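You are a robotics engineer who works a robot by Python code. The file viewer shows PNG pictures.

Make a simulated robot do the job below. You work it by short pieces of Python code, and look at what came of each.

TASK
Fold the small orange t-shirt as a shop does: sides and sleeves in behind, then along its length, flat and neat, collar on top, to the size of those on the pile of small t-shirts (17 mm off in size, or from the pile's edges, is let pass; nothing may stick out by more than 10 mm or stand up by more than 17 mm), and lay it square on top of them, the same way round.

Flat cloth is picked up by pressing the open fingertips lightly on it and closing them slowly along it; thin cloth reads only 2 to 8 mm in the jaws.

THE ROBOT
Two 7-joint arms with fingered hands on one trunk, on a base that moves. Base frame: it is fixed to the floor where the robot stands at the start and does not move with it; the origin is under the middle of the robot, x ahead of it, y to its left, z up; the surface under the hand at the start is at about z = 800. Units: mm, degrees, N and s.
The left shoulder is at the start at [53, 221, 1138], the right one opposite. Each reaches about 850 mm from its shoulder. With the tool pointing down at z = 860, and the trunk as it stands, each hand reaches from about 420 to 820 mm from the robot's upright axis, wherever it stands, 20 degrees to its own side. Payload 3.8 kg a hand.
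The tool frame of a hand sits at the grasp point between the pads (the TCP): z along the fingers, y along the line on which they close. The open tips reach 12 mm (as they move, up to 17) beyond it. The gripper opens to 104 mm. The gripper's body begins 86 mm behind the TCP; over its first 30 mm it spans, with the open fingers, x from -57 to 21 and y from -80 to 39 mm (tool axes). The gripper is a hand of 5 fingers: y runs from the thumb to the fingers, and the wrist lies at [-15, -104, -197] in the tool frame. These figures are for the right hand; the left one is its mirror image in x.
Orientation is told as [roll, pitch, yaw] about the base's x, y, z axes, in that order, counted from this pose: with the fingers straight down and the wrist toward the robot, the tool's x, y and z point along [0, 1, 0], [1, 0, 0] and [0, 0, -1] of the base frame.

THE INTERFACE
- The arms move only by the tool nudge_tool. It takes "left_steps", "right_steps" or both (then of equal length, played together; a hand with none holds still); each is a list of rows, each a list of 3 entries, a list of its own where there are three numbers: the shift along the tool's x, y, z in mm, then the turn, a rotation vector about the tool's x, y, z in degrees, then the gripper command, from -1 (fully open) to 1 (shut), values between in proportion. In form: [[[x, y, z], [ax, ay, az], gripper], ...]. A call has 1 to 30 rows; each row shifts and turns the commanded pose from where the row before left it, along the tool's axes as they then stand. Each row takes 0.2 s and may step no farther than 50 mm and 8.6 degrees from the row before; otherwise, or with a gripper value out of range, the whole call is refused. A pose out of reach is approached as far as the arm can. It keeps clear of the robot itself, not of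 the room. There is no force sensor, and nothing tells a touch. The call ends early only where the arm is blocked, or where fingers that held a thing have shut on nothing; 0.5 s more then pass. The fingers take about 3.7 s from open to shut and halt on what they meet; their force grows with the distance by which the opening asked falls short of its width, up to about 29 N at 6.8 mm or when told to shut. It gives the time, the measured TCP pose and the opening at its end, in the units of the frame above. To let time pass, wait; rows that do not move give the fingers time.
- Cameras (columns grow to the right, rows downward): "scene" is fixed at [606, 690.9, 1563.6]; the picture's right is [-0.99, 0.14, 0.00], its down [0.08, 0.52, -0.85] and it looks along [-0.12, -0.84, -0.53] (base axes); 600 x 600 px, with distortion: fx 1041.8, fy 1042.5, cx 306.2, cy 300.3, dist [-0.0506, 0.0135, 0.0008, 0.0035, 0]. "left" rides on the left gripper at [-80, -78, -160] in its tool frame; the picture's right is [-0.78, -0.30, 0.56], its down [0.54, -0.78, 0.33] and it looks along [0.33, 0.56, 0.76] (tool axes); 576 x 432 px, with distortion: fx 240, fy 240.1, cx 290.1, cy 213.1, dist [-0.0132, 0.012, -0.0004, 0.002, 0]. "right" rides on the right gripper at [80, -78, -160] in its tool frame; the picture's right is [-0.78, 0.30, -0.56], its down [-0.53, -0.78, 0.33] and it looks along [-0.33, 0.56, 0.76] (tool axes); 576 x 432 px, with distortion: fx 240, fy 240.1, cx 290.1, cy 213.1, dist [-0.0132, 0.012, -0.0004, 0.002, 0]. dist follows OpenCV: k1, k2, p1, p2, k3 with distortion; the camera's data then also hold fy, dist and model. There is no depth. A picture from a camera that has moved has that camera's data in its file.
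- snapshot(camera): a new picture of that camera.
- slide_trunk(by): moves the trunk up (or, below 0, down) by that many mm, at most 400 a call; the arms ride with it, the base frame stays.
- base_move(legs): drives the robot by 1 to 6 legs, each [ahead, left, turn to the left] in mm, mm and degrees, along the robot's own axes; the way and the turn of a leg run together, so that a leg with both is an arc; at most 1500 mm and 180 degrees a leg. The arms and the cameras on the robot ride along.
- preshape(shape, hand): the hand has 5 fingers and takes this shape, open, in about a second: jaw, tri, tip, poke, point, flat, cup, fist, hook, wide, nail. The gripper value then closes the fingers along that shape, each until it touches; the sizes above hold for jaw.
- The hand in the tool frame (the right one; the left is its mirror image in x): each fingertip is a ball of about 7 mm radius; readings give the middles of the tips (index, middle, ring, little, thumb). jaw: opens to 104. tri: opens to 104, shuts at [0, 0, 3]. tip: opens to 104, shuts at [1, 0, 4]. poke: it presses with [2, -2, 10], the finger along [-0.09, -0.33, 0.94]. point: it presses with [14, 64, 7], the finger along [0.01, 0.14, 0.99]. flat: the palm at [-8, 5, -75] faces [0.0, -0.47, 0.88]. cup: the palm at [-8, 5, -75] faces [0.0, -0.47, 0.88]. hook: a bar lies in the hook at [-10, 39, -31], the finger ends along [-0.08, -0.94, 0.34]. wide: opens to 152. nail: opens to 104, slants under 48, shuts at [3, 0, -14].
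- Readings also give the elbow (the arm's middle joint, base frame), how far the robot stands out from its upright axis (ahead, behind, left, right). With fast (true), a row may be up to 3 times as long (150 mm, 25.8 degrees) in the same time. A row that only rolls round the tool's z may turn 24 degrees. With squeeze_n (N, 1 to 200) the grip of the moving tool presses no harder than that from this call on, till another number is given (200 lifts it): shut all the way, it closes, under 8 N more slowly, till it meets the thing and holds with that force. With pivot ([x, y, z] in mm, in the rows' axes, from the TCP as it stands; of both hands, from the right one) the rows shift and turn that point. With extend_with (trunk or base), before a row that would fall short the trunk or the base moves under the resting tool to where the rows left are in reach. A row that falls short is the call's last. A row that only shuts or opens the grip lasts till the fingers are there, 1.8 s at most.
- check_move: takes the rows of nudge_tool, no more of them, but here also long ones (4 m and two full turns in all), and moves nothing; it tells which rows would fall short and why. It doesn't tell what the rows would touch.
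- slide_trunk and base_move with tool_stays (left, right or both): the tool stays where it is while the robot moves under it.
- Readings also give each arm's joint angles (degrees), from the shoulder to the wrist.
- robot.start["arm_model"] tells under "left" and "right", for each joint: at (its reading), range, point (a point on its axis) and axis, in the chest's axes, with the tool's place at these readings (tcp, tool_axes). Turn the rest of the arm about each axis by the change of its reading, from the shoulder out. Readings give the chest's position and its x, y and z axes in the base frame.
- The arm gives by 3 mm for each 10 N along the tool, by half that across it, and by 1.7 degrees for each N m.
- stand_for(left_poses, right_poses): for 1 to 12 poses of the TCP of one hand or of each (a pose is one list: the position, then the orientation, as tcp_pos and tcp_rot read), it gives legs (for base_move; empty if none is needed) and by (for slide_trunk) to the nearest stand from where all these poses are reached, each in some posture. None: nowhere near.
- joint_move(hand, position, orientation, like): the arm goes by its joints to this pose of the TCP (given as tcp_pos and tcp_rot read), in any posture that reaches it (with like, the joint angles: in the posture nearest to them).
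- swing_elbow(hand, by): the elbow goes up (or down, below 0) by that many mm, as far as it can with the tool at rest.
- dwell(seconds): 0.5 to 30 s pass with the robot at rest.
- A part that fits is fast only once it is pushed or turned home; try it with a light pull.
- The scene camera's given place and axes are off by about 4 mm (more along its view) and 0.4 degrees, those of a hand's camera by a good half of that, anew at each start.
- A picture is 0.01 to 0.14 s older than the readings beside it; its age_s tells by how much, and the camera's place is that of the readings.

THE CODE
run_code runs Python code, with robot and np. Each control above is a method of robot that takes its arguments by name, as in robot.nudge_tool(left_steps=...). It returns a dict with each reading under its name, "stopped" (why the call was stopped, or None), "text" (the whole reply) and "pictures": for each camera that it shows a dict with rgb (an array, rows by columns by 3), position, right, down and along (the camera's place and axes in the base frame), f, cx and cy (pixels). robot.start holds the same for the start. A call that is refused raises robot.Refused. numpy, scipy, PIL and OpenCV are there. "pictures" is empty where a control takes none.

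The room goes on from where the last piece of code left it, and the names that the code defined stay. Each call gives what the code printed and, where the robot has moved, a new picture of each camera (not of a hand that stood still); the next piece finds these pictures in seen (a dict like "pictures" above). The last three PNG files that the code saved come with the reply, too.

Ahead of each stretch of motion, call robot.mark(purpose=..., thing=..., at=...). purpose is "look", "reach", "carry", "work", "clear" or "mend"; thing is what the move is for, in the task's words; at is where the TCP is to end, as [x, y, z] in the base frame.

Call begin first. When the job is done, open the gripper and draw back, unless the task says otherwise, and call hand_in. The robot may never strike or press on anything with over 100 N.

Request:
begin()

```text
The code runs in /workdir/runs/start0.
t: 0.0
left_tcp_pos: [568.6, 17.7, 1100.0]
left_tcp_rot: [0.2, 0.5, 0.2]
left_grip_width: 103.7
left_shape: jaw
left_fingertips: [[-5.9, 58.2, 3.5], [11.0, 58.9, 3.8], [27.6, 60.0, 0.8], [43.0, 57.0, -19.2], [-0.5, -59.4, 1.9]]
left_joint angles: [103.5, 22.1, -69.6, 90.0, 60.5, -96.7, 60.9]
left_elbow: [332.1, 304.9, 1172.0]
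right_tcp_pos: [448.1, -393.3, 1075.1]
right_tcp_rot: [0.0, 0.5, -0.1]
right_grip_width: 103.7
right_shape: jaw
right_fingertips: [[5.4, 58.1, 3.0], [-10.9, 58.2, 4.3], [-28.5, 59.0, 0.3], [-42.5, 56.9, -18.6], [0.7, -59.3, 1.9]]
right_joint angles: [11.8, 80.7, 26.4, 117.8, 79.7, -87.2, 23.6]
right_elbow: [82.1, -511.0, 1106.0]
trunk travel left (down, up): [-217.0, 239.0]
robot x, y, heading: [-1.5, -2.3, 0.1]
stands out: [640.0, 320.0, 380.0, 580.0]
chest position: [13.9, -0.3, 1143.9]
chest axes: [[0.9886, 0.0, -0.1508], [0.0, 1.0, 0.0001], [0.1508, -0.0001, 0.9886]]
at 0 s; pictures: scene, right, left
```

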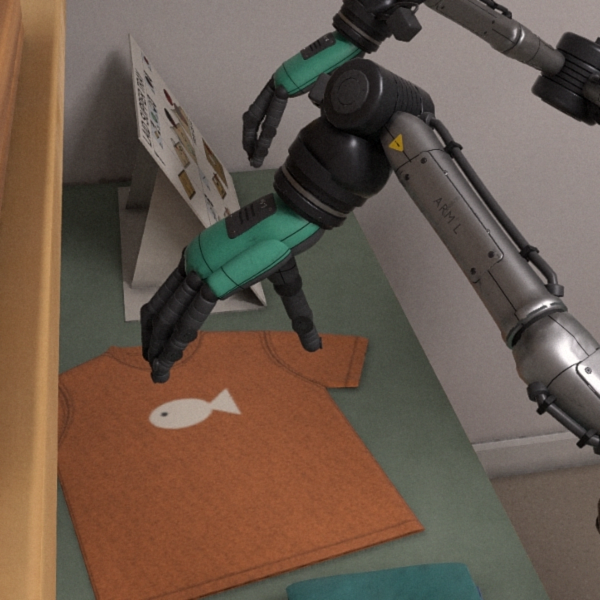

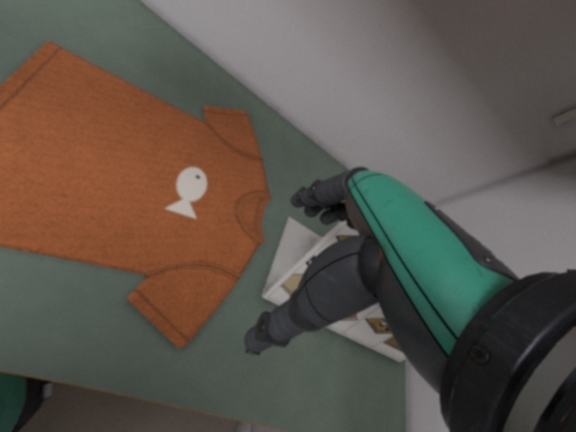

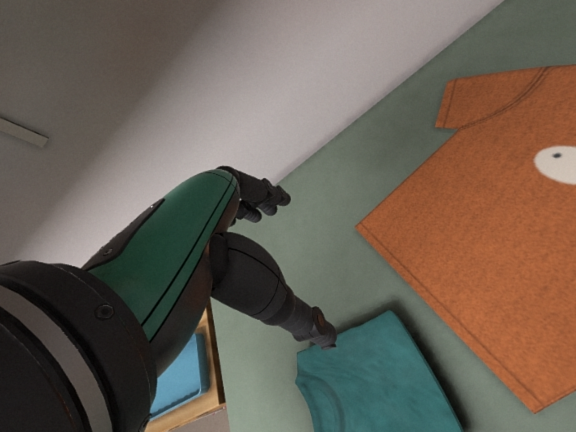

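```python
import cv2, json
from PIL import Image
print(robot.start.keys())
for k,p in robot.start['pictures'].items():
    print(k, {a:(b if a!='rgb' else b.shape) for a,b in p.items()})
print(robot.start['arm_model'])
print(robot.start['text'])
```

```text
dict_keys(['stopped', 'text', 't', 'left_tcp_pos', 'left_tcp_rot', 'left_grip_width', 'left_shape', 'left_fingertips', 'left_joint angles', 'left_elbow', 'right_tcp_pos', 'right_tcp_rot', 'right_grip_width', 'right_shape', 'right_fingertips', 'right_joint angles', 'right_elbow', 'trunk travel left (down, up)', 'robot x, y, heading', 'stands out', 'chest position', 'chest axes', 'pictures', 'arm_model'])
scene {'position': array([ 606. ,  690.9, 1563.6]), 'right': array([-0.9895,  0.1448,  0.    ]), 'down': array([ 0.0762,  0.5205, -0.8505]), 'along': array([-0.1232, -0.8415, -0.526 ]), 'f': 1041.8, 'cx': 306.2, 'cy': 300.3, 'fy': 1042.5, 'dist': array([-0.0506,  0.0135,  0.0008,  0.0035,  0.    ]), 'model': 'radial', 'age_s': 0.084, 'rgb': (600, 600, 3)}
right {'position': array([ 371.7, -312.6, 1236.2]), 'right': array([ 0.2983, -0.7771,  0.5543]), 'down': array([-0.7813, -0.5323, -0.3259]), 'along': array([ 0.5483, -0.3359, -0.7659]), 'f': 240.0, 'cx': 290.1, 'cy': 213.1, 'fy': 240.1, 'dist': array([-0.0132,  0.012 , -0.0004,  0.002 ,  0.    ]), 'model': 'radial', 'age_s': 0.085, 'rgb': (432, 576, 3)}
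left {'position': array([ 492.4,  -63.7, 1259.6]), 'right': array([-0.2977, -0.7754, -0.5569]), 'down': array([-0.7807,  0.5335, -0.3254]), 'along': array([ 0.5495,  0.3379, -0.7642]), 'f': 240.0, 'cx': 290.1, 'cy': 213.1, 'fy': 240.1, 'dist': array([-0.0132,  0.012 , -0.0004,  0.002 ,  0.    ]), 'model': 'radial', 'age_s': 0.073, 'rgb': (432, 576, 3)}
{'left': {'at': [103.55, 22.11, -69.57, 89.97, 60.55, -96.65, 60.87], 'range': [[-66.0, 170.0], [-23.0, 147.0], [-147.0, 147.0], [2.0, 144.0], [-164.0, 164.0], [-115.0, 115.0], [-172.0, 172.0]], 'point': [[39.7, 152.2, 0.2], [39.7, 221.2, 0.2], [118.6, 254.2, 19.2], [310.4, 305.4, 76.1], [364.5, 225.5, 126.8], [422.8, 31.9, 221.0], [461.8, 32.1, 182.3]], 'axis': [[0.0, -1.0, 0.0001], [-0.2345, 0.0001, 0.9721], [-0.9007, -0.3763, -0.2172], [0.3474, -0.3234, -0.8802], [-0.2614, 0.868, -0.4222], [-0.6133, -0.4871, -0.6217], [-0.71, -0.0048, 0.7042]], 'slides': [False, False, False, False, False, False, False], 'tcp': [554.5, 17.9, 40.7], 'tool_axes': [[-0.0037, 1.0, 0.0031], [0.9897, 0.0032, 0.1433], [0.1433, 0.0036, -0.9897]]}, 'right': {'at': [11.77, 80.75, 26.36, 117.8, 79.68, -87.17, 23.58], 'range': [[-66.0, 170.0], [-23.0, 147.0], [-147.0, 147.0], [2.0, 144.0], [-164.0, 164.0], [-115.0, 115.0], [-172.0, 172.0]], 'point': [[39.7, -152.0, 0.2], [39.7, -221.0, 0.2], [42.6, -307.5, -13.5], [72.6, -511.3, -27.6], [155.8, -496.4, 41.3], [307.8, -407.9, 178.4], [346.8, -407.9, 139.6]], 'axis': [[0.0, -1.0, 0.0001], [-0.9789, 0.0, -0.2042], [0.0328, -0.987, -0.1573], [-0.6153, -0.144, 0.775], [0.6814, 0.3972, 0.6148], [0.2797, -0.9175, 0.2828], [0.7091, -0.0011, -0.7051]], 'slides': [False, False, False, False, False, False, False], 'tcp': [439.2, -393.0, -2.0], 'tool_axes': [[0.0025, 1.0, 0.0009], [0.9899, -0.0026, 0.142], [0.142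, 0.0006, -0.9899]]}}
t: 0.0
left_tcp_pos: [568.6, 17.7, 1100.0]
left_tcp_rot: [0.2, 0.5, 0.2]
left_grip_width: 103.7
left_shape: jaw
left_fingertips: [[-5.9, 58.2, 3.5], [11.0, 58.9, 3.8], [27.6, 60.0, 0.8], [43.0, 57.0, -19.2], [-0.5, -59.4, 1.9]]
left_joint angles: [103.5, 22.1, -69.6, 90.0, 60.5, -96.7, 60.9]
left_elbow: [332.1, 304.9, 1172.0]
right_tcp_pos: [448.1, -393.3, 1075.1]
right_tcp_rot: [0.0, 0.5, -0.1]
right_grip_width: 103.7
right_shape: jaw
right_fingertips: [[5.4, 58.1, 3.0], [-10.9, 58.2, 4.3], [-28.5, 59.0, 0.3], [-42.5, 56.9, -18.6], [0.7, -59.3, 1.9]]
right_joint angles: [11.8, 80.7, 26.4, 117.8, 79.7, -87.2, 23.6]
right_elbow: [82.1, -511.0, 1106.0]
trunk travel left (down, up): [-217.0, 239.0]
robot x, y, heading: [-1.5, -2.3, 0.1]
stands out: [640.0, 320.0, 380.0, 580.0]
chest position: [13.9, -0.3, 1143.9]
chest axes: [[0.9886, 0.0, -0.1508], [0.0, 1.0, 0.0001], [0.1508, -0.0001, 0.9886]]
at 0 s; pictures: none, as the robot has not moved
```

```python
import os
def K(p): return np.array([[p['f'],0,p['cx']],[0,p.get('fy',p['f']),p['cy']],[0,0,1.]])
def Rm(p):
    R=np.array([p['right'],p['down'],p['along']],float)
    u,s,vt=np.linalg.svd(R); return u@vt
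def proj(p,P):
    P=np.asarray(P,float).reshape(-1,3)
    c=(P-p['position'])@Rm(p).T
    x=c[:,0]/c[:,2]; y=c[:,1]/c[:,2]
    k1,k2,p1,p2,k3=p['dist']; r2=x*x+y*y
    d=1+k1*r2+k2*r2*r2+k3*r2**3
    xd=x*d+2*p1*x*y+p2*(r2+2*x*x); yd=y*d+p1*(r2+2*y*y)+2*p2*x*y
    uv=np.stack([p['f']*xd+p['cx'],p.get('fy',p['f'])*yd+p['cy']],1)
    uv[(c[:,2]<=1)|(r2>4)]=-1e4
    return uv
def ray(p,uv):
    uv=np.asarray(uv,float).reshape(-1,1,2)
    n=cv2.undistortPoints(uv,K(p),np.array(p['dist'],float)).reshape(-1,2)
    d=np.c_[n,np.ones(len(n))]@Rm(p)
    return d/np.linalg.norm(d,axis=1,keepdims=True)
def onz(p,uv,z):
    d=ray(p,uv); t=(z-p['position'][2])/d[:,2]
    return p['position']+d*t[:,None]
def tri(obs):
    A=np.zeros((3,3));b=np.zeros(3)
    for p,uv in obs:
        d=ray(p,uv)[0]; M=np.eye(3)-np.outer(d,d); A+=M;b+=M@p['position']
    X=np.linalg.solve(A,b)
    return X,[np.round(proj(p,X)[0]-uv,1) for p,uv in obs]
def top(p,z,xr=(250,1000),yr=(-600,600),s=1.0,grid=50):
    # image up = +x, image left = +y
    xs=xr[1]-np.arange(int((xr[1]-xr[0])*s))/s; ys=yr[1]-np.arange(int((yr[1]-yr[0])*s))/s
    X,Y=np.meshgrid(xs,ys,indexing='ij')
    uv=proj(p,np.stack([X.ravel(),Y.ravel(),np.full(X.size,z)],1)).reshape(X.shape+(2,)).astype(np.float32)
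    im=cv2.remap(np.ascontiguousarray(p['rgb']),uv[...,0],uv[...,1],cv2.INTER_CUBIC)
    if grid:
        ov=im.copy()
        for x in range(int(np.ceil(xr[0]/grid))*grid,int(xr[1])+1,grid):
            r=int(round((xr[1]-x)*s)); cv2.line(ov,(0,r),(im.shape[1],r),(255,255,255),1)
        for y in range(int(np.ceil(yr[0]/grid))*grid,int(yr[1])+1,grid):
            c=int(round((yr[1]-y)*s)); cv2.line(ov,(c,0),(c,im.shape[0]),(255,255,255),1)
        im=cv2.addWeighted(im,0.8,ov,0.2,0)
        for x in range(int(np.ceil(xr[0]/grid))*grid,int(xr[1])+1,grid):
            r=int(round((xr[1]-x)*s)); cv2.putText(im,str(x),(2,r-2),0,0.38,(255,255,0),1)
        for y in range(int(np.ceil(yr[0]/grid))*grid,int(yr[1])+1,grid):
            c=int(round((yr[1]-y)*s)); cv2.putText(im,str(y),(c+2,12),0,0.38,(255,255,0),1)
    return im
def save(n,im): Image.fromarray(im).save(n)
def crop(p,u0,v0,u1,v1,s=4):
    im=cv2.resize(np.ascontiguousarray(p['rgb'][v0:v1,u0:u1]),None,fx=s,fy=s,interpolation=cv2.INTER_CUBIC)
    return im
S0=robot.start['pictures']
for k in S0: save(f'top_{k}.png',top(S0[k],800))
```

```text
at 0 s; pictures: top_scene.png, top_right.png, top_left.png
```

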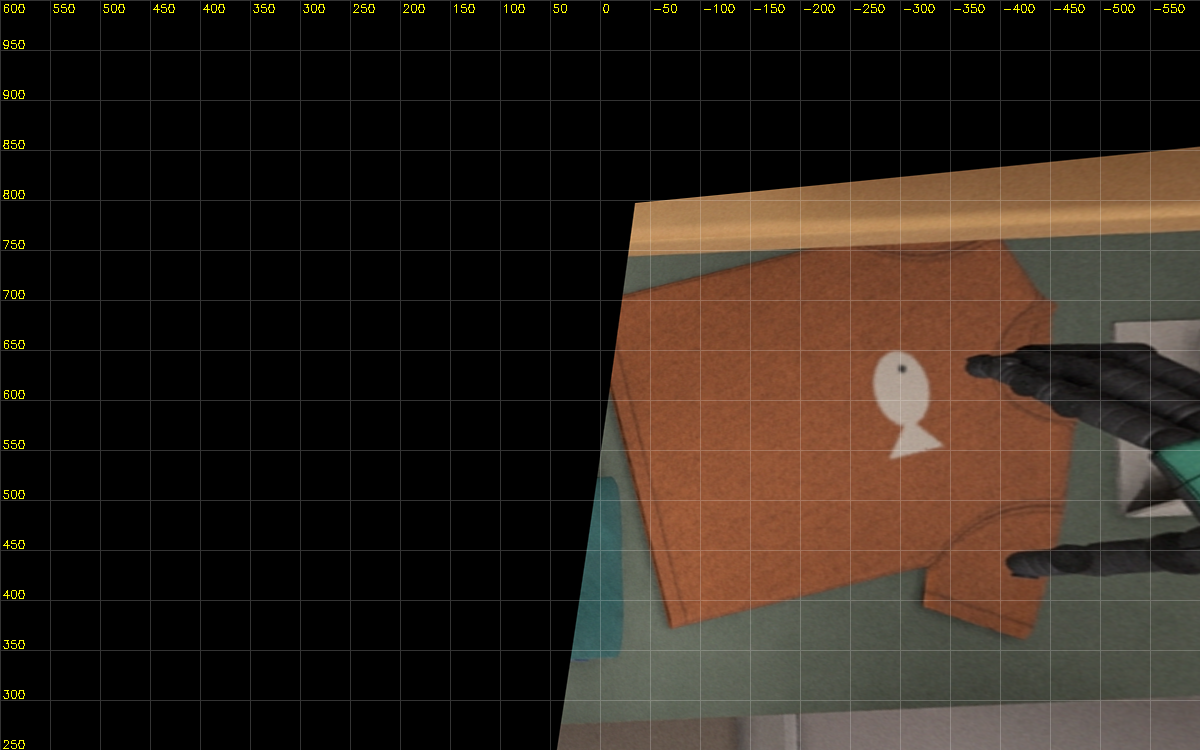

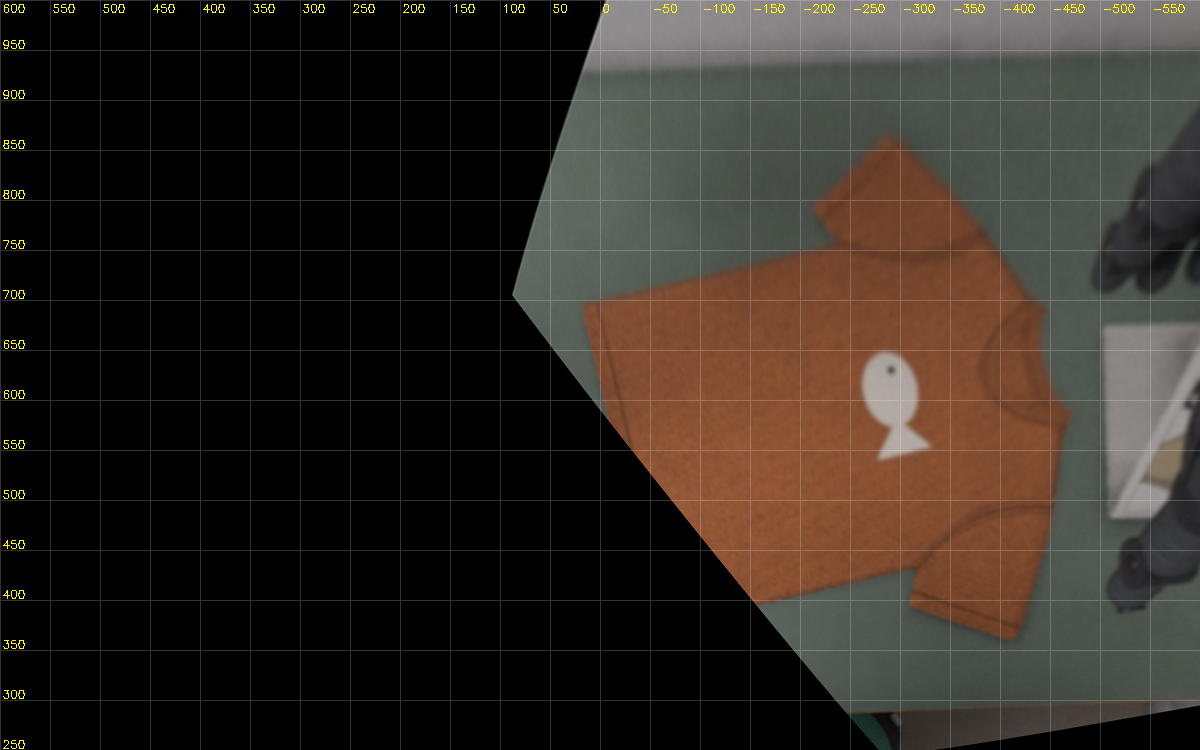

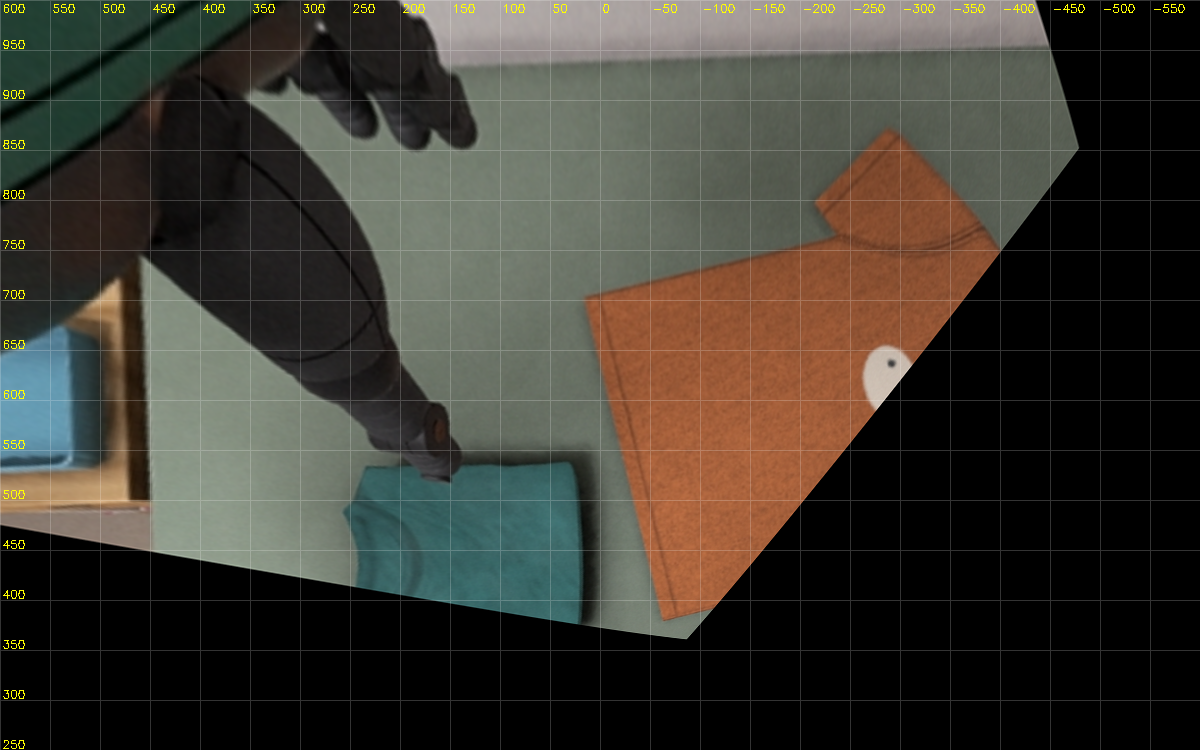

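```python
save('a.png',crop(S0['scene'],100,20,300,340,4))
save('b.png',crop(S0['right'],100,80,420,400,3))
save('c.png',crop(S0['left'],130,270,480,432,4))
```

```text
at 0 s; pictures: a.png, b.png, c.png
```

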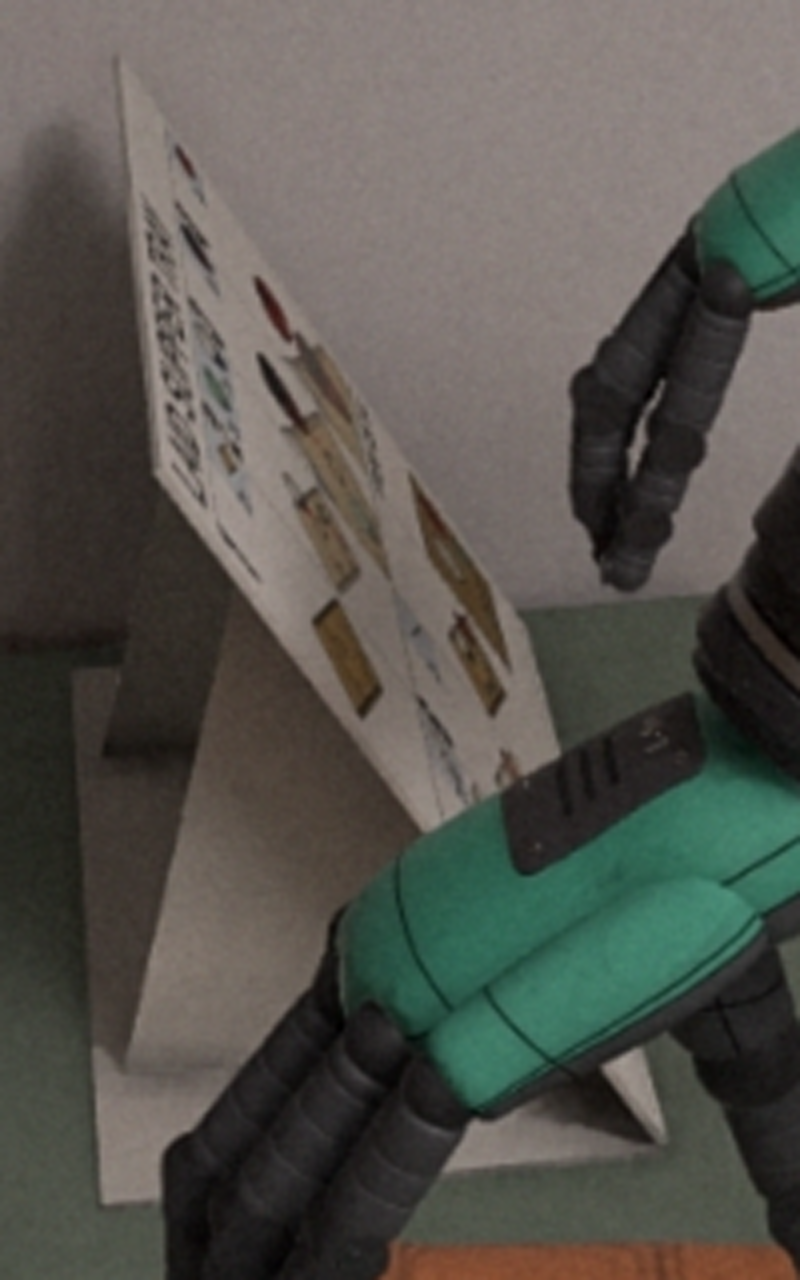

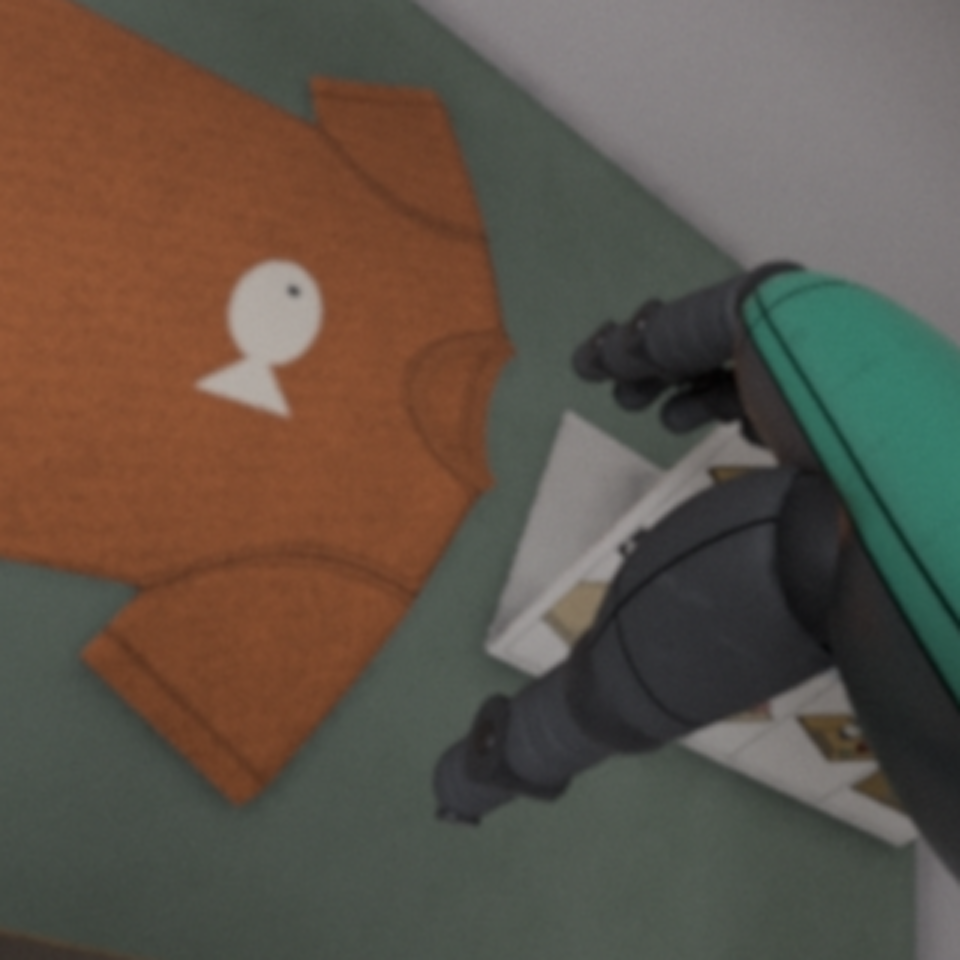

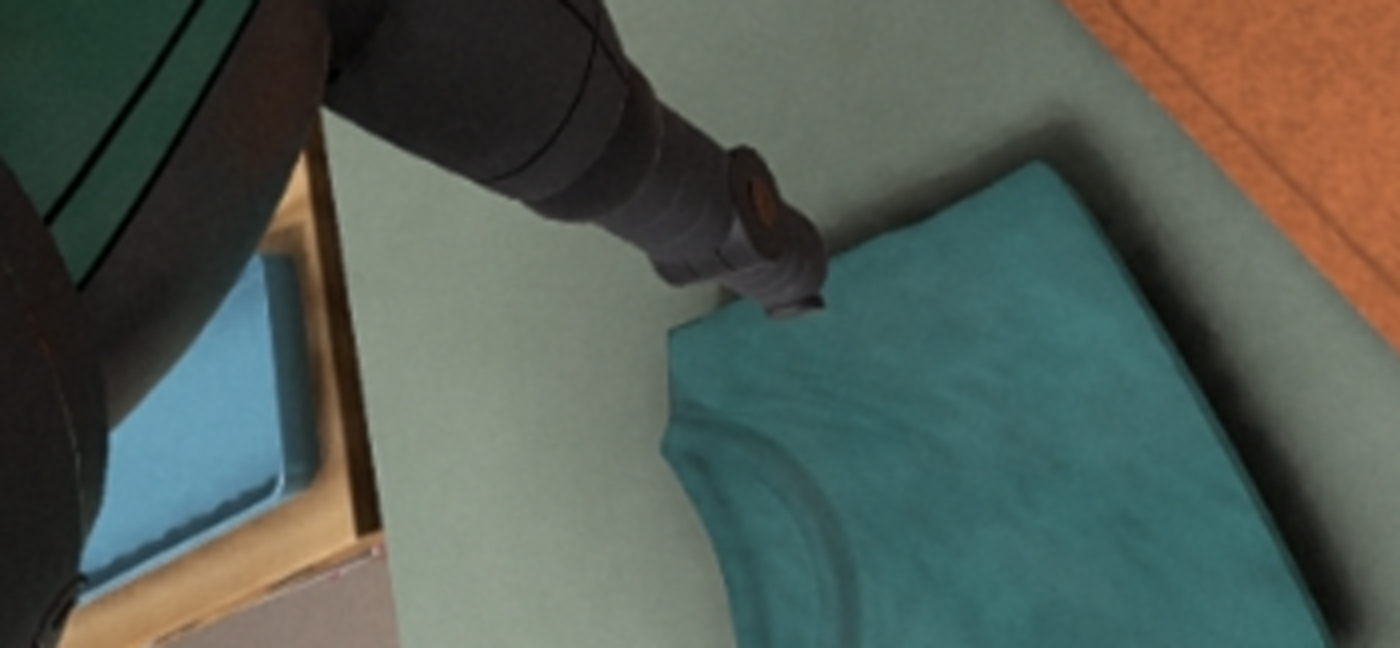

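```python
import time
def cropg(p,u0,v0,u1,v1,s=4,g=20,gain=1.4):
    im=crop(p,u0,v0,u1,v1,s)
    im=np.clip(im.astype(float)*gain,0,255).astype(np.uint8)
    for u in range((u0//g+1)*g,u1,g):
        c=int((u-u0+0.5)*s); cv2.line(im,(c,0),(c,8),(255,255,0),1); cv2.putText(im,str(u),(c-10,20),0,0.35,(255,255,0),1)
        for v in range((v0//g+1)*g,v1,g):
            r=int((v-v0+0.5)*s); cv2.circle(im,(c,r),1,(255,255,0),-1)
    for v in range((v0//g+1)*g,v1,g):
        r=int((v-v0+0.5)*s); cv2.putText(im,str(v),(0,r+4),0,0.35,(255,255,0),1)
    return im
save('a.png',cropg(S0['scene'],240,480,520,600,5))
save('b.png',cropg(S0['scene'],40,300,400,460,4))
save('c.png',cropg(S0['left'],280,200,576,432,4,gain=1.2))
```

```text
at 0 s; pictures: a.png, b.png, c.png
```

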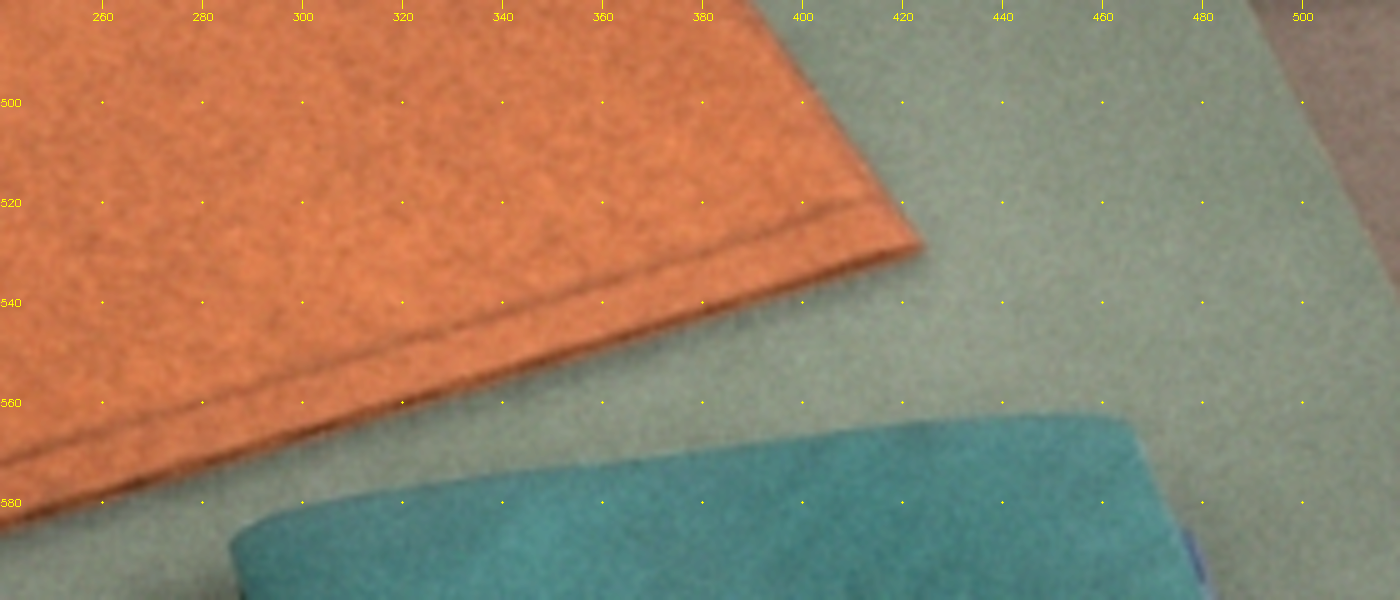

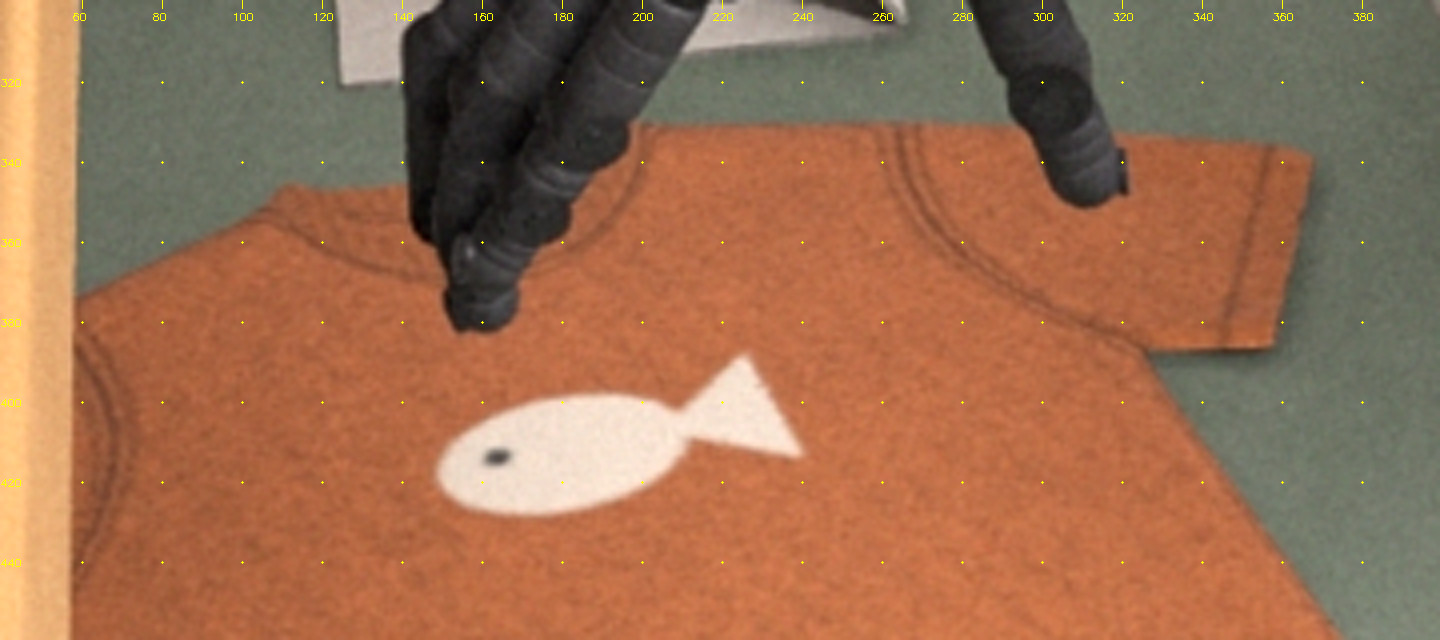

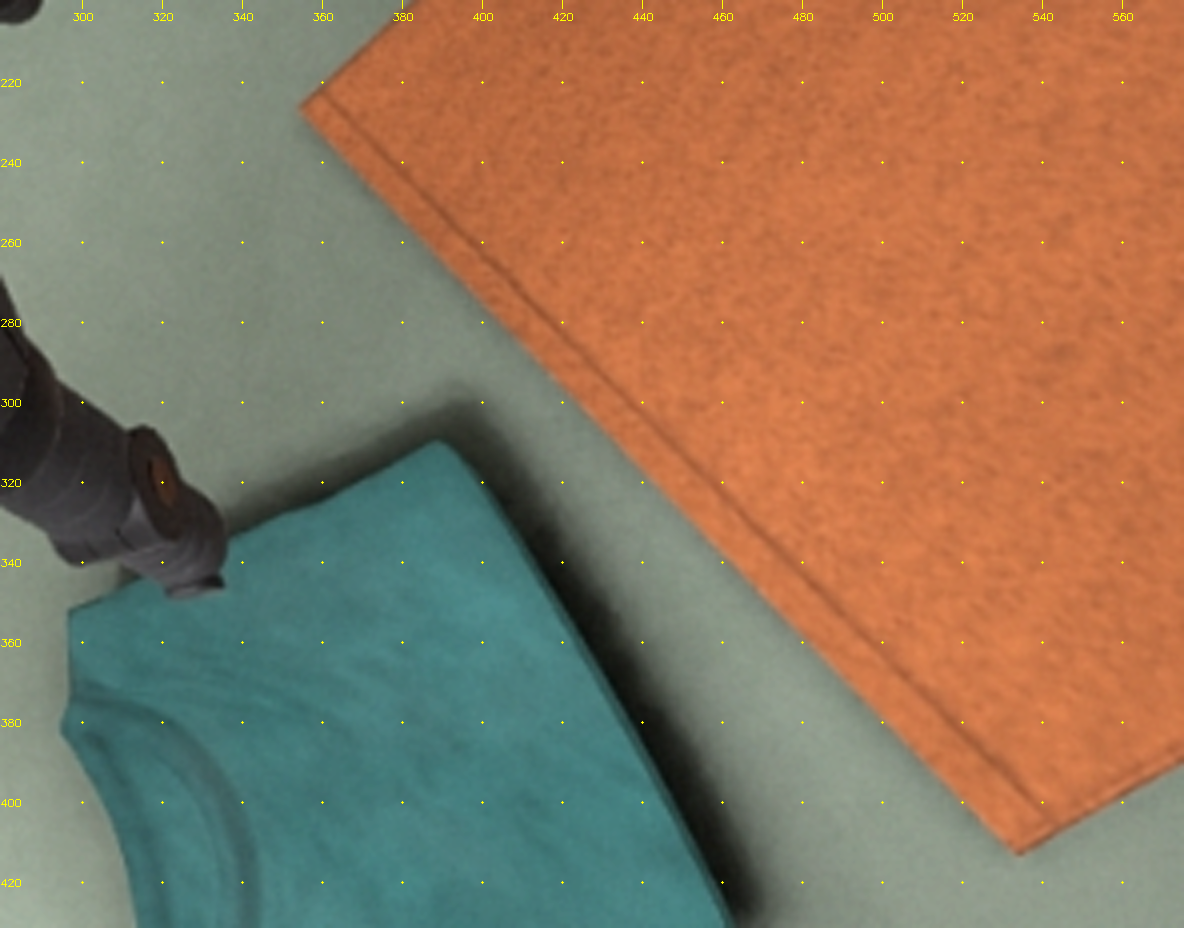

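```python
sc,L,R=S0['scene'],S0['left'],S0['right']
save('a.png',cropg(R,30,20,330,360,4,gain=1.6))
save('b.png',cropg(L,400,50,576,200,6,gain=1.3))
print('hem near',tri([(sc,(424.5,528.5)),(L,(534,413))]))
print('pile corner',tri([(sc,(286,588)),(L,(389.5,309.5))]))
print('eye',tri([(sc,(163.7,413.7)),(R,(197.5,176.5)),(L,(556.5,155))]))
print('eye',tri([(sc,(163.7,413.7)),(R,(197.5,176.5))]))
print('eye',tri([(R,(197.5,176.5)),(L,(556.5,155))]))
print('hem far',tri([(R,(51,41)),(L,(354,226))]))
```

```text
hem near (array([377.74740904, -62.90358188, 807.47608505]), [array([-3.6,  0.9]), array([3. , 4.5])])
pile corner (array([530.82448257,  23.40405891, 838.63039102]), [array([-3.8, -0.3]), array([0.8, 2.4])])
eye (array([ 631.69779681, -290.34879611,  805.88209141]), [array([0. , 2.2]), array([ 0.9, -1.9]), array([4.2, 0.7])])
eye (array([ 629.52068875, -291.84243119,  806.12887369]), [array([1.8, 1.1]), array([ 1.1, -0.7])])
eye (array([ 636.03426069, -291.60147819,  795.5747897 ]), [array([ 1.2, -0.7]), array([0.2, 1.9])])
hem far (array([701.86746926,  17.02803918, 797.89999165]), [array([ 2.2, -0.5]), array([0.2, 1.5])])
at 0 s; pictures: a.png, b.png
```

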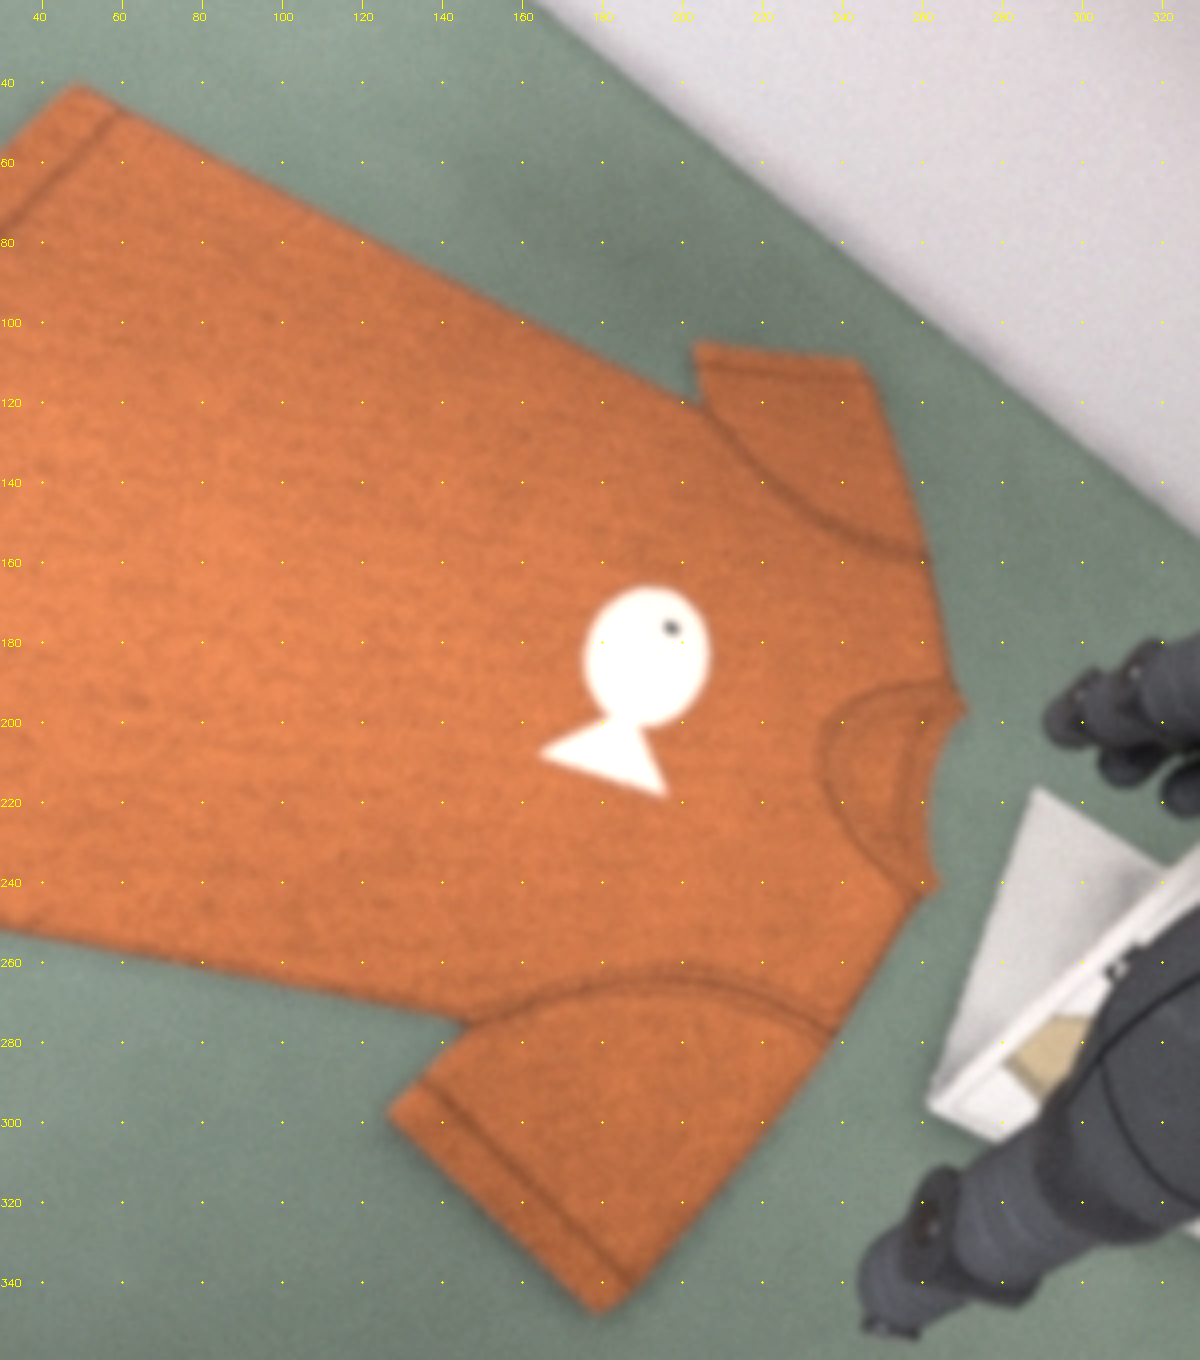

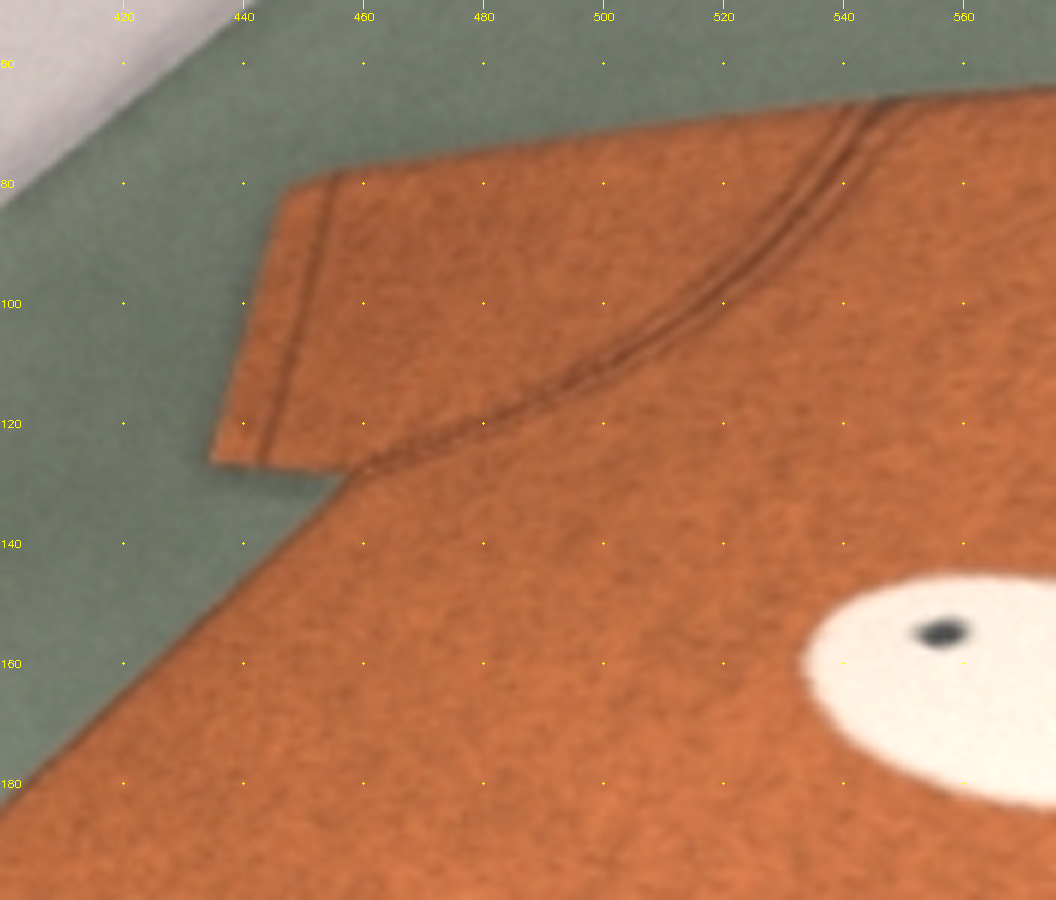

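```python
from scipy.optimize import least_squares
from scipy.spatial.transform import Rotation as Rot
obs={
 'hemN':{'s':(424.5,528.5),'l':(534,413)},
 'hemF':{'r':(48.5,39.5),'l':(354,226)},
 'eye':{'s':(163.7,413.7),'r':(197.3,176.3),'l':(556.3,155)},
 'tail1':{'s':(225.5,387.5),'r':(196.3,218.8)},
 'tail2':{'s':(240.5,414),'r':(163.5,207.7)},
 'pitN':{'s':(325.5,387),'r':(146,275.3)},
 'slvN_lo':{'s':(358,385.5),'r':(126,297.5)},
 'slvN_up':{'s':(367.7,337.5),'r':(179.5,349)},
 'seamN':{'s':(264,330.5),'r':(238.5,277.5)},
 'neckF':{'s':(111,345),'r':(272,197)},
 'neckN':{'r':(265.3,241)},
 'pitF':{'r':(205,121),'l':(458.5,128)},
 'slvF_lo':{'r':(202.5,104.5),'l':(434,126.5)},
 'slvF_up':{'r':(245,109.5),'l':(447,80)},
 'seamF':{'r':(261.5,159),'l':(546.5,66)},
}
cams={'s':sc,'l':L,'r':R}
def adj(p,d):
    q=dict(p); Rr=Rot.from_rotvec(np.radians(d[3:6])).as_matrix()
    q['position']=p['position']+d[:3]
    for k in('right','down','along'): q[k]=Rr@p[k]
    return q
names=list(obs)
x0=np.r_[np.zeros(18),803,np.concatenate([onz(cams[list(obs[n])[-1]],obs[n][list(obs[n])[-1]],803)[0,:2] for n in names])]
def res(x):
    cs={k:adj(cams[k],x[6*i:6*i+6]) for i,k in enumerate('slr')}
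    r=list(x[:3]/4)+list(x[3:6]/0.3)+list(x[6:9]/3)+list(x[9:12]/0.35)+list(x[12:15]/3)+list(x[15:18]/0.35)+[(x[18]-803)/6]
    for i,n in enumerate(names):
        P=[x[19+2*i],x[20+2*i],x[18]]
        for k,uv in obs[n].items(): r+=list((proj(cs[k],P)[0]-uv)/0.7)
    return np.array(r)
s=least_squares(res,x0); x=s.x
print(np.round(x[:18].reshape(3,6),2),x[18],np.sqrt(np.mean(res(x)[19:]**2)))
dsc=x[:6].copy(); dL=x[6:12].copy(); dR=x[12:18].copy()
PT={n:x[19+2*i:21+2*i] for i,n in enumerate(names)}
hc=(PT['hemN']+PT['hemF'])/2; nc=(PT['neckN']+PT['neckF'])/2
ev=(nc-hc)/np.linalg.norm(nc-hc); eu=np.array([-ev[1],ev[0]])
print('hc',hc,'ev',ev,np.degrees(np.arctan2(ev[1],ev[0])),'eu',eu)
for n in names: print(n,np.round(PT[n],1),np.round([(PT[n]-hc)@eu,(PT[n]-hc)@ev],1))
sc2,L2,R2=adj(sc,dsc),adj(L,dL),adj(R,dR)
X,e=tri([(sc2,(286,588)),(L2,(389.5,309.5))]);print(X,e)
for z in(830,840,850):
    print(z,np.round(onz(sc2,[(286,588),(466,565),(480,599),(380,568.5)],z)[:,:2],0).tolist(),np.round(onz(L2,[(389.5,309.5),(296.5,352),(294.5,382),(463,430),(313,431)],z)[:,:2],0).tolist())
```

```text
[[ 0.59  0.32 -1.97  0.12 -0.18 -0.07]
 [-2.82  1.13  2.63 -0.13  0.17 -0.08]
 [ 2.49 -1.3  -1.35 -0.06 -0.23  0.05]] 802.2945123686139 0.3945314020218274
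hc [537.17321538 -23.46720332] ev [ 0.23660174 -0.97160672] -76.31394132558046 eu [0.97160672 0.23660174]
hemN [375.4 -62.7] [-166.4   -0.2]
hemF [698.9  15.7] [166.4   0.2]
eye [ 633.2 -291.7] [ 29.9 283.3]
tail1 [ 556.7 -333.1] [-54.3 305.4]
tail2 [ 543.7 -278. ] [-53.9 248.8]
pitN [ 436.1 -315.9] [-167.4  260.2]
slvN_lo [ 397.6 -311.2] [-203.7  246.6]
slvN_up [ 363.8 -413.9] [-260.8  338.3]
seamN [ 496.8 -451.9] [-140.6  406.7]
neckF [ 696.4 -447. ] [ 54.5 449.2]
neckN [ 590.8 -474. ] [-54.5 450.4]
pitF [ 760.9 -238.4] [166.5 261.8]
slvF_lo [ 794.3 -213.4] [204.9 245.4]
slvF_up [ 870.1 -289.1] [260.6 336.9]
seamF [ 770.2 -383.8] [141.2 405.2]
[530.15235029  24.57627022 833.52595377] [array([-1. , -0.1]), array([0.2, 0.6])]
830 [[529.0, 22.0], [357.0, 18.0], [356.0, 61.0], [438.0, 11.0]] [[531.0, 25.0], [528.0, 216.0], [486.0, 238.0], [380.0, 15.0], [415.0, 228.0]]
840 [[530.0, 31.0], [360.0, 28.0], [359.0, 70.0], [440.0, 20.0]] [[530.0, 23.0], [527.0, 210.0], [486.0, 231.0], [382.0, 13.0], [417.0, 221.0]]
850 [[531.0, 40.0], [364.0, 37.0], [363.0, 78.0], [443.0, 29.0]] [[529.0, 21.0], [526.0, 203.0], [486.0, 224.0], [385.0, 11.0], [419.0, 214.0]]
at 0 s; pictures: none, as the robot has not moved
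```

```python
def ony(p,uv,y):
    d=ray(p,uv); t=(y-p['position'][1])/d[:,1]; return p['position']+d*t[:,None]
print('sign base',np.round(onz(sc2,[(124.5,320.5),(266,305),(118,187)],803)),np.round(onz(R2,[(288.5,216),(261,296),(400,362)],803)))
print('sign top',np.round(ony(sc2,[(139,138),(207,228)],-510)))
print('table end',np.round(onz(sc2,[(65,184),(274,169)],800)),np.round(onz(R2,[(405,370),(405,425),(20,376),(300,424),(140,0),(345,166)],800)))
save('a.png',cropg(R,0,330,300,432,4,gain=2.5))
def sf(l,r):
    try:
        o=robot.stand_for(left_poses=l,right_poses=r)
        return {k:v for k,v in o.items() if k in('legs','by','text')} if o else o
    except Exception as e: return str(e)
print(sf([[453,-62,815,0,0,14],[400,-30,1180,0,0,0],[720,-30,830,0,0,0]],[[544,-431,815,0,0,14],[400,-410,1180,0,0,0],[720,-410,830,0,0,0]]))
print(sf([[628,-20,815,0,0,14],[780,-30,1180,0,-30,0],[430,-30,830,0,0,0]],[[720,-390,815,0,0,14],[780,-410,1180,0,-30,0],[430,-410,830,0,0,0]]))
for x in (700,800,900,1000):
    print(x,sf([[x,200,815,0,0,0]],[[x,-200,815,0,0,0]]))
```

```text
sign base [[ 679. -502.  803.]
 [ 487. -512.  803.]
 [ 691. -920.  803.]] [[ 677. -503.  803.]
 [ 486. -509.  803.]
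 [ 497. -934.  803.]]
sign top [[ 638. -510. 1060.]
 [ 561. -510.  929.]]
table end [[ 781. -952.  800.]
 [ 422. -956.  800.]] [[ 486. -959.  800.]
 [ 377. -963.  800.]
 [ 291. -267.  800.]
 [ 322. -667.  800.]
 [ 934.   17.  800.]
 [ 962. -625.  800.]]
{'text': 'legs: [[75.0, -150.0, 0.0]]\nby: 0.0', 'legs': [[75.0, -150.0, 0.0]], 'by': 0.0}
{'text': 'legs: [[75.0, -150.0, 0.0]]\nby: 100.0', 'legs': [[75.0, -150.0, 0.0]], 'by': 100.0}
700 {'text': 'legs: []\nby: -200.0', 'legs': [], 'by': -200.0}
800 {'text': 'legs: [[75.0, -75.0, 0.0]]\nby: -100.0', 'legs': [[75.0, -75.0, 0.0]], 'by': -100.0}
900 {'text': 'legs: None\nby: None', 'legs': None, 'by': None}
1000 {'text': 'legs: None\nby: None', 'legs': None, 'by': None}
at 0 s; pictures: scene, a.png
```

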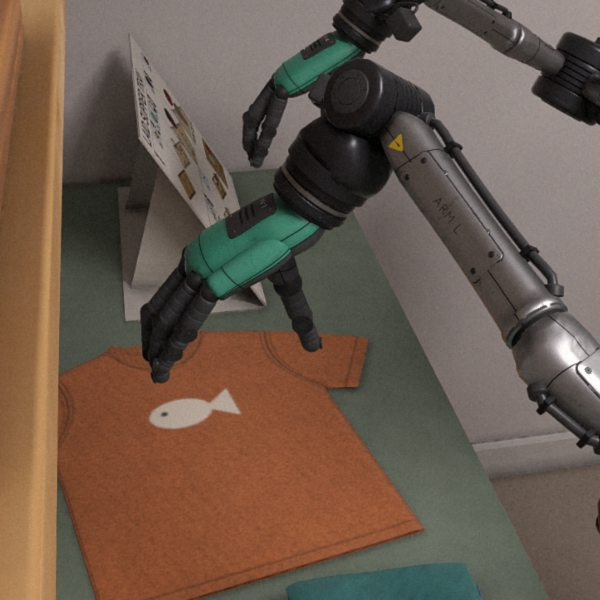

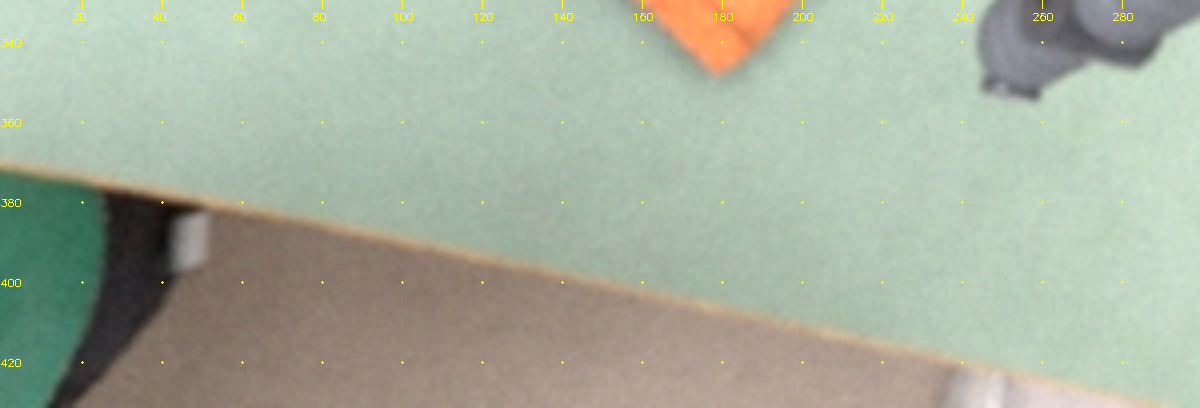

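```python
R0=np.array([[0,1,0],[1,0,0],[0,0,-1.]]).T
def RR(rpy): return Rot.from_euler('xyz',rpy,degrees=True).as_matrix()@R0
def rpy(Rt): return Rot.from_matrix(Rt@R0.T).as_euler('xyz',degrees=True)
AM=robot.start['arm_model']
def fk(h,q):
    m=AM[h]; Rc=np.eye(3); t=np.zeros(3); pts=[]
    for i in range(7):
        a=np.array(m['axis'][i]); a=a/np.linalg.norm(a); p=np.array(m['point'][i])
        pts.append(Rc@p+t)
        Ri=Rot.from_rotvec(a*np.radians(q[i]-m['at'][i])).as_matrix()
        t=Rc@(p-Ri@p)+t; Rc=Rc@Ri
    T=np.array(m['tool_axes']).T; u,s_,vt=np.linalg.svd(T); T=u@vt
    return Rc@np.array(m['tcp'])+t, Rc@T, np.array(pts)
def ik(h,P,Rt,q0,cp,ca,w=0.02):
    A=np.array(ca).T; Pc=A.T@(np.array(P)-cp); Rc=A.T@Rt
    rg=np.array(AM[h]['range'])
    def f(q):
        p,r,_=fk(h,q)
        return np.r_[p-Pc,np.degrees(Rot.from_matrix(r@Rc.T).as_rotvec())*3,w*(q-q0)]
    s=least_squares(f,np.clip(q0,rg[:,0]+3.1,rg[:,1]-3.1),bounds=(rg[:,0]+3,rg[:,1]-3))
    p,r,pts=fk(h,s.x)
    return s.x,np.linalg.norm(s.fun[:6]),pts@A.T+cp
st=robot.start
def pose(o,h): return np.array(o[h+'_tcp_pos'],float),RR(o[h+'_tcp_rot'])
def rows_from(p0,Rr0,wps):
    rows=[];p,Rc=p0.copy(),Rr0.copy()
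    for P,Rt,g in wps:
        rows.append([(Rc.T@(np.array(P)-p)).tolist(),np.degrees(Rot.from_matrix(Rc.T@Rt).as_rotvec()).tolist(),float(g)])
        p,Rc=np.array(P,float),Rt
    return rows
def chk(o,l=None,r=None,shift=(0,0,0)):
    kw={}
    for h,w in(('left',l),('right',r)):
        if w is not None: kw[h+'_steps']=rows_from(*pose(o,h),[(np.array(a[:3])-shift,RR(a[3:6]),-1) for a in w])
    return robot.check_move(**kw)
o=chk(st,[[630,-20,900,0,0,14],[630,-20,812,0,0,14],[770,-45,1170,0,-40,0],[410,-45,830,0,-20,0]],[[718,-386,900,0,0,14],[718,-386,812,0,0,14],[770,-420,1170,0,-40,0],[410,-420,830,0,-20,0]],shift=(0,-230,0))
print(o)
for xx in (830,850,870): print(xx,sf([[xx,200,815,0,0,0]],[[xx,-200,815,0,0,0]]))
```

```text
{'stopped': None, 'text': 'right hand would fall short: row 4 (row 4: joint 4 at its end (1 is at the shoulder); short by 11.0 mm and 0.0 degrees; the last pose is in reach with the trunk moved by 50.0 mm; with extend_with the robot looks for a place from which the rows are in reach)\nleft fingertips at the last pose, as now bent (base frame): [[466.0, 179.0, 847.0], [467.0, 196.0, 847.0], [466.0, 213.0, 851.0], [457.0, 228.0, 868.0], [355.0, 185.0, 808.0]]\nright fingertips at the last pose, as now bent (base frame): [[465.0, -184.0, 848.0], [467.0, -201.0, 847.0], [465.0, -218.0, 851.0], [457.0, -233.0, 868.0], [355.0, -190.0, 809.0]]', 'right hand would fall short': 'row 4 (row 4: joint 4 at its end (1 is at the shoulder); short by 11.0 mm and 0.0 degrees; the last pose is in reach with the trunk moved by 50.0 mm; with extend_with the robot looks for a place from which the rows are in reach)', 'left fingertips at the last pose, as now bent (base frame)': [[466.0, 179.0, 847.0], [467.0, 196.0, 847.0], [466.0, 213.0, 851.0], [457.0, 228.0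, 868.0], [355.0, 185.0, 808.0]], 'right fingertips at the last pose, as now bent (base frame)': [[465.0, -184.0, 848.0], [467.0, -201.0, 847.0], [465.0, -218.0, 851.0], [457.0, -233.0, 868.0], [355.0, -190.0, 809.0]], 'pictures': {}}
830 {'text': 'legs: [[75.0, -75.0, 0.0]]\nby: -100.0', 'legs': [[75.0, -75.0, 0.0]], 'by': -100.0}
850 {'text': 'legs: [[75.0, -75.0, 0.0]]\nby: -100.0', 'legs': [[75.0, -75.0, 0.0]], 'by': -100.0}
870 {'text': 'legs: None\nby: None', 'legs': None, 'by': None}
at 0 s; pictures: scene
```

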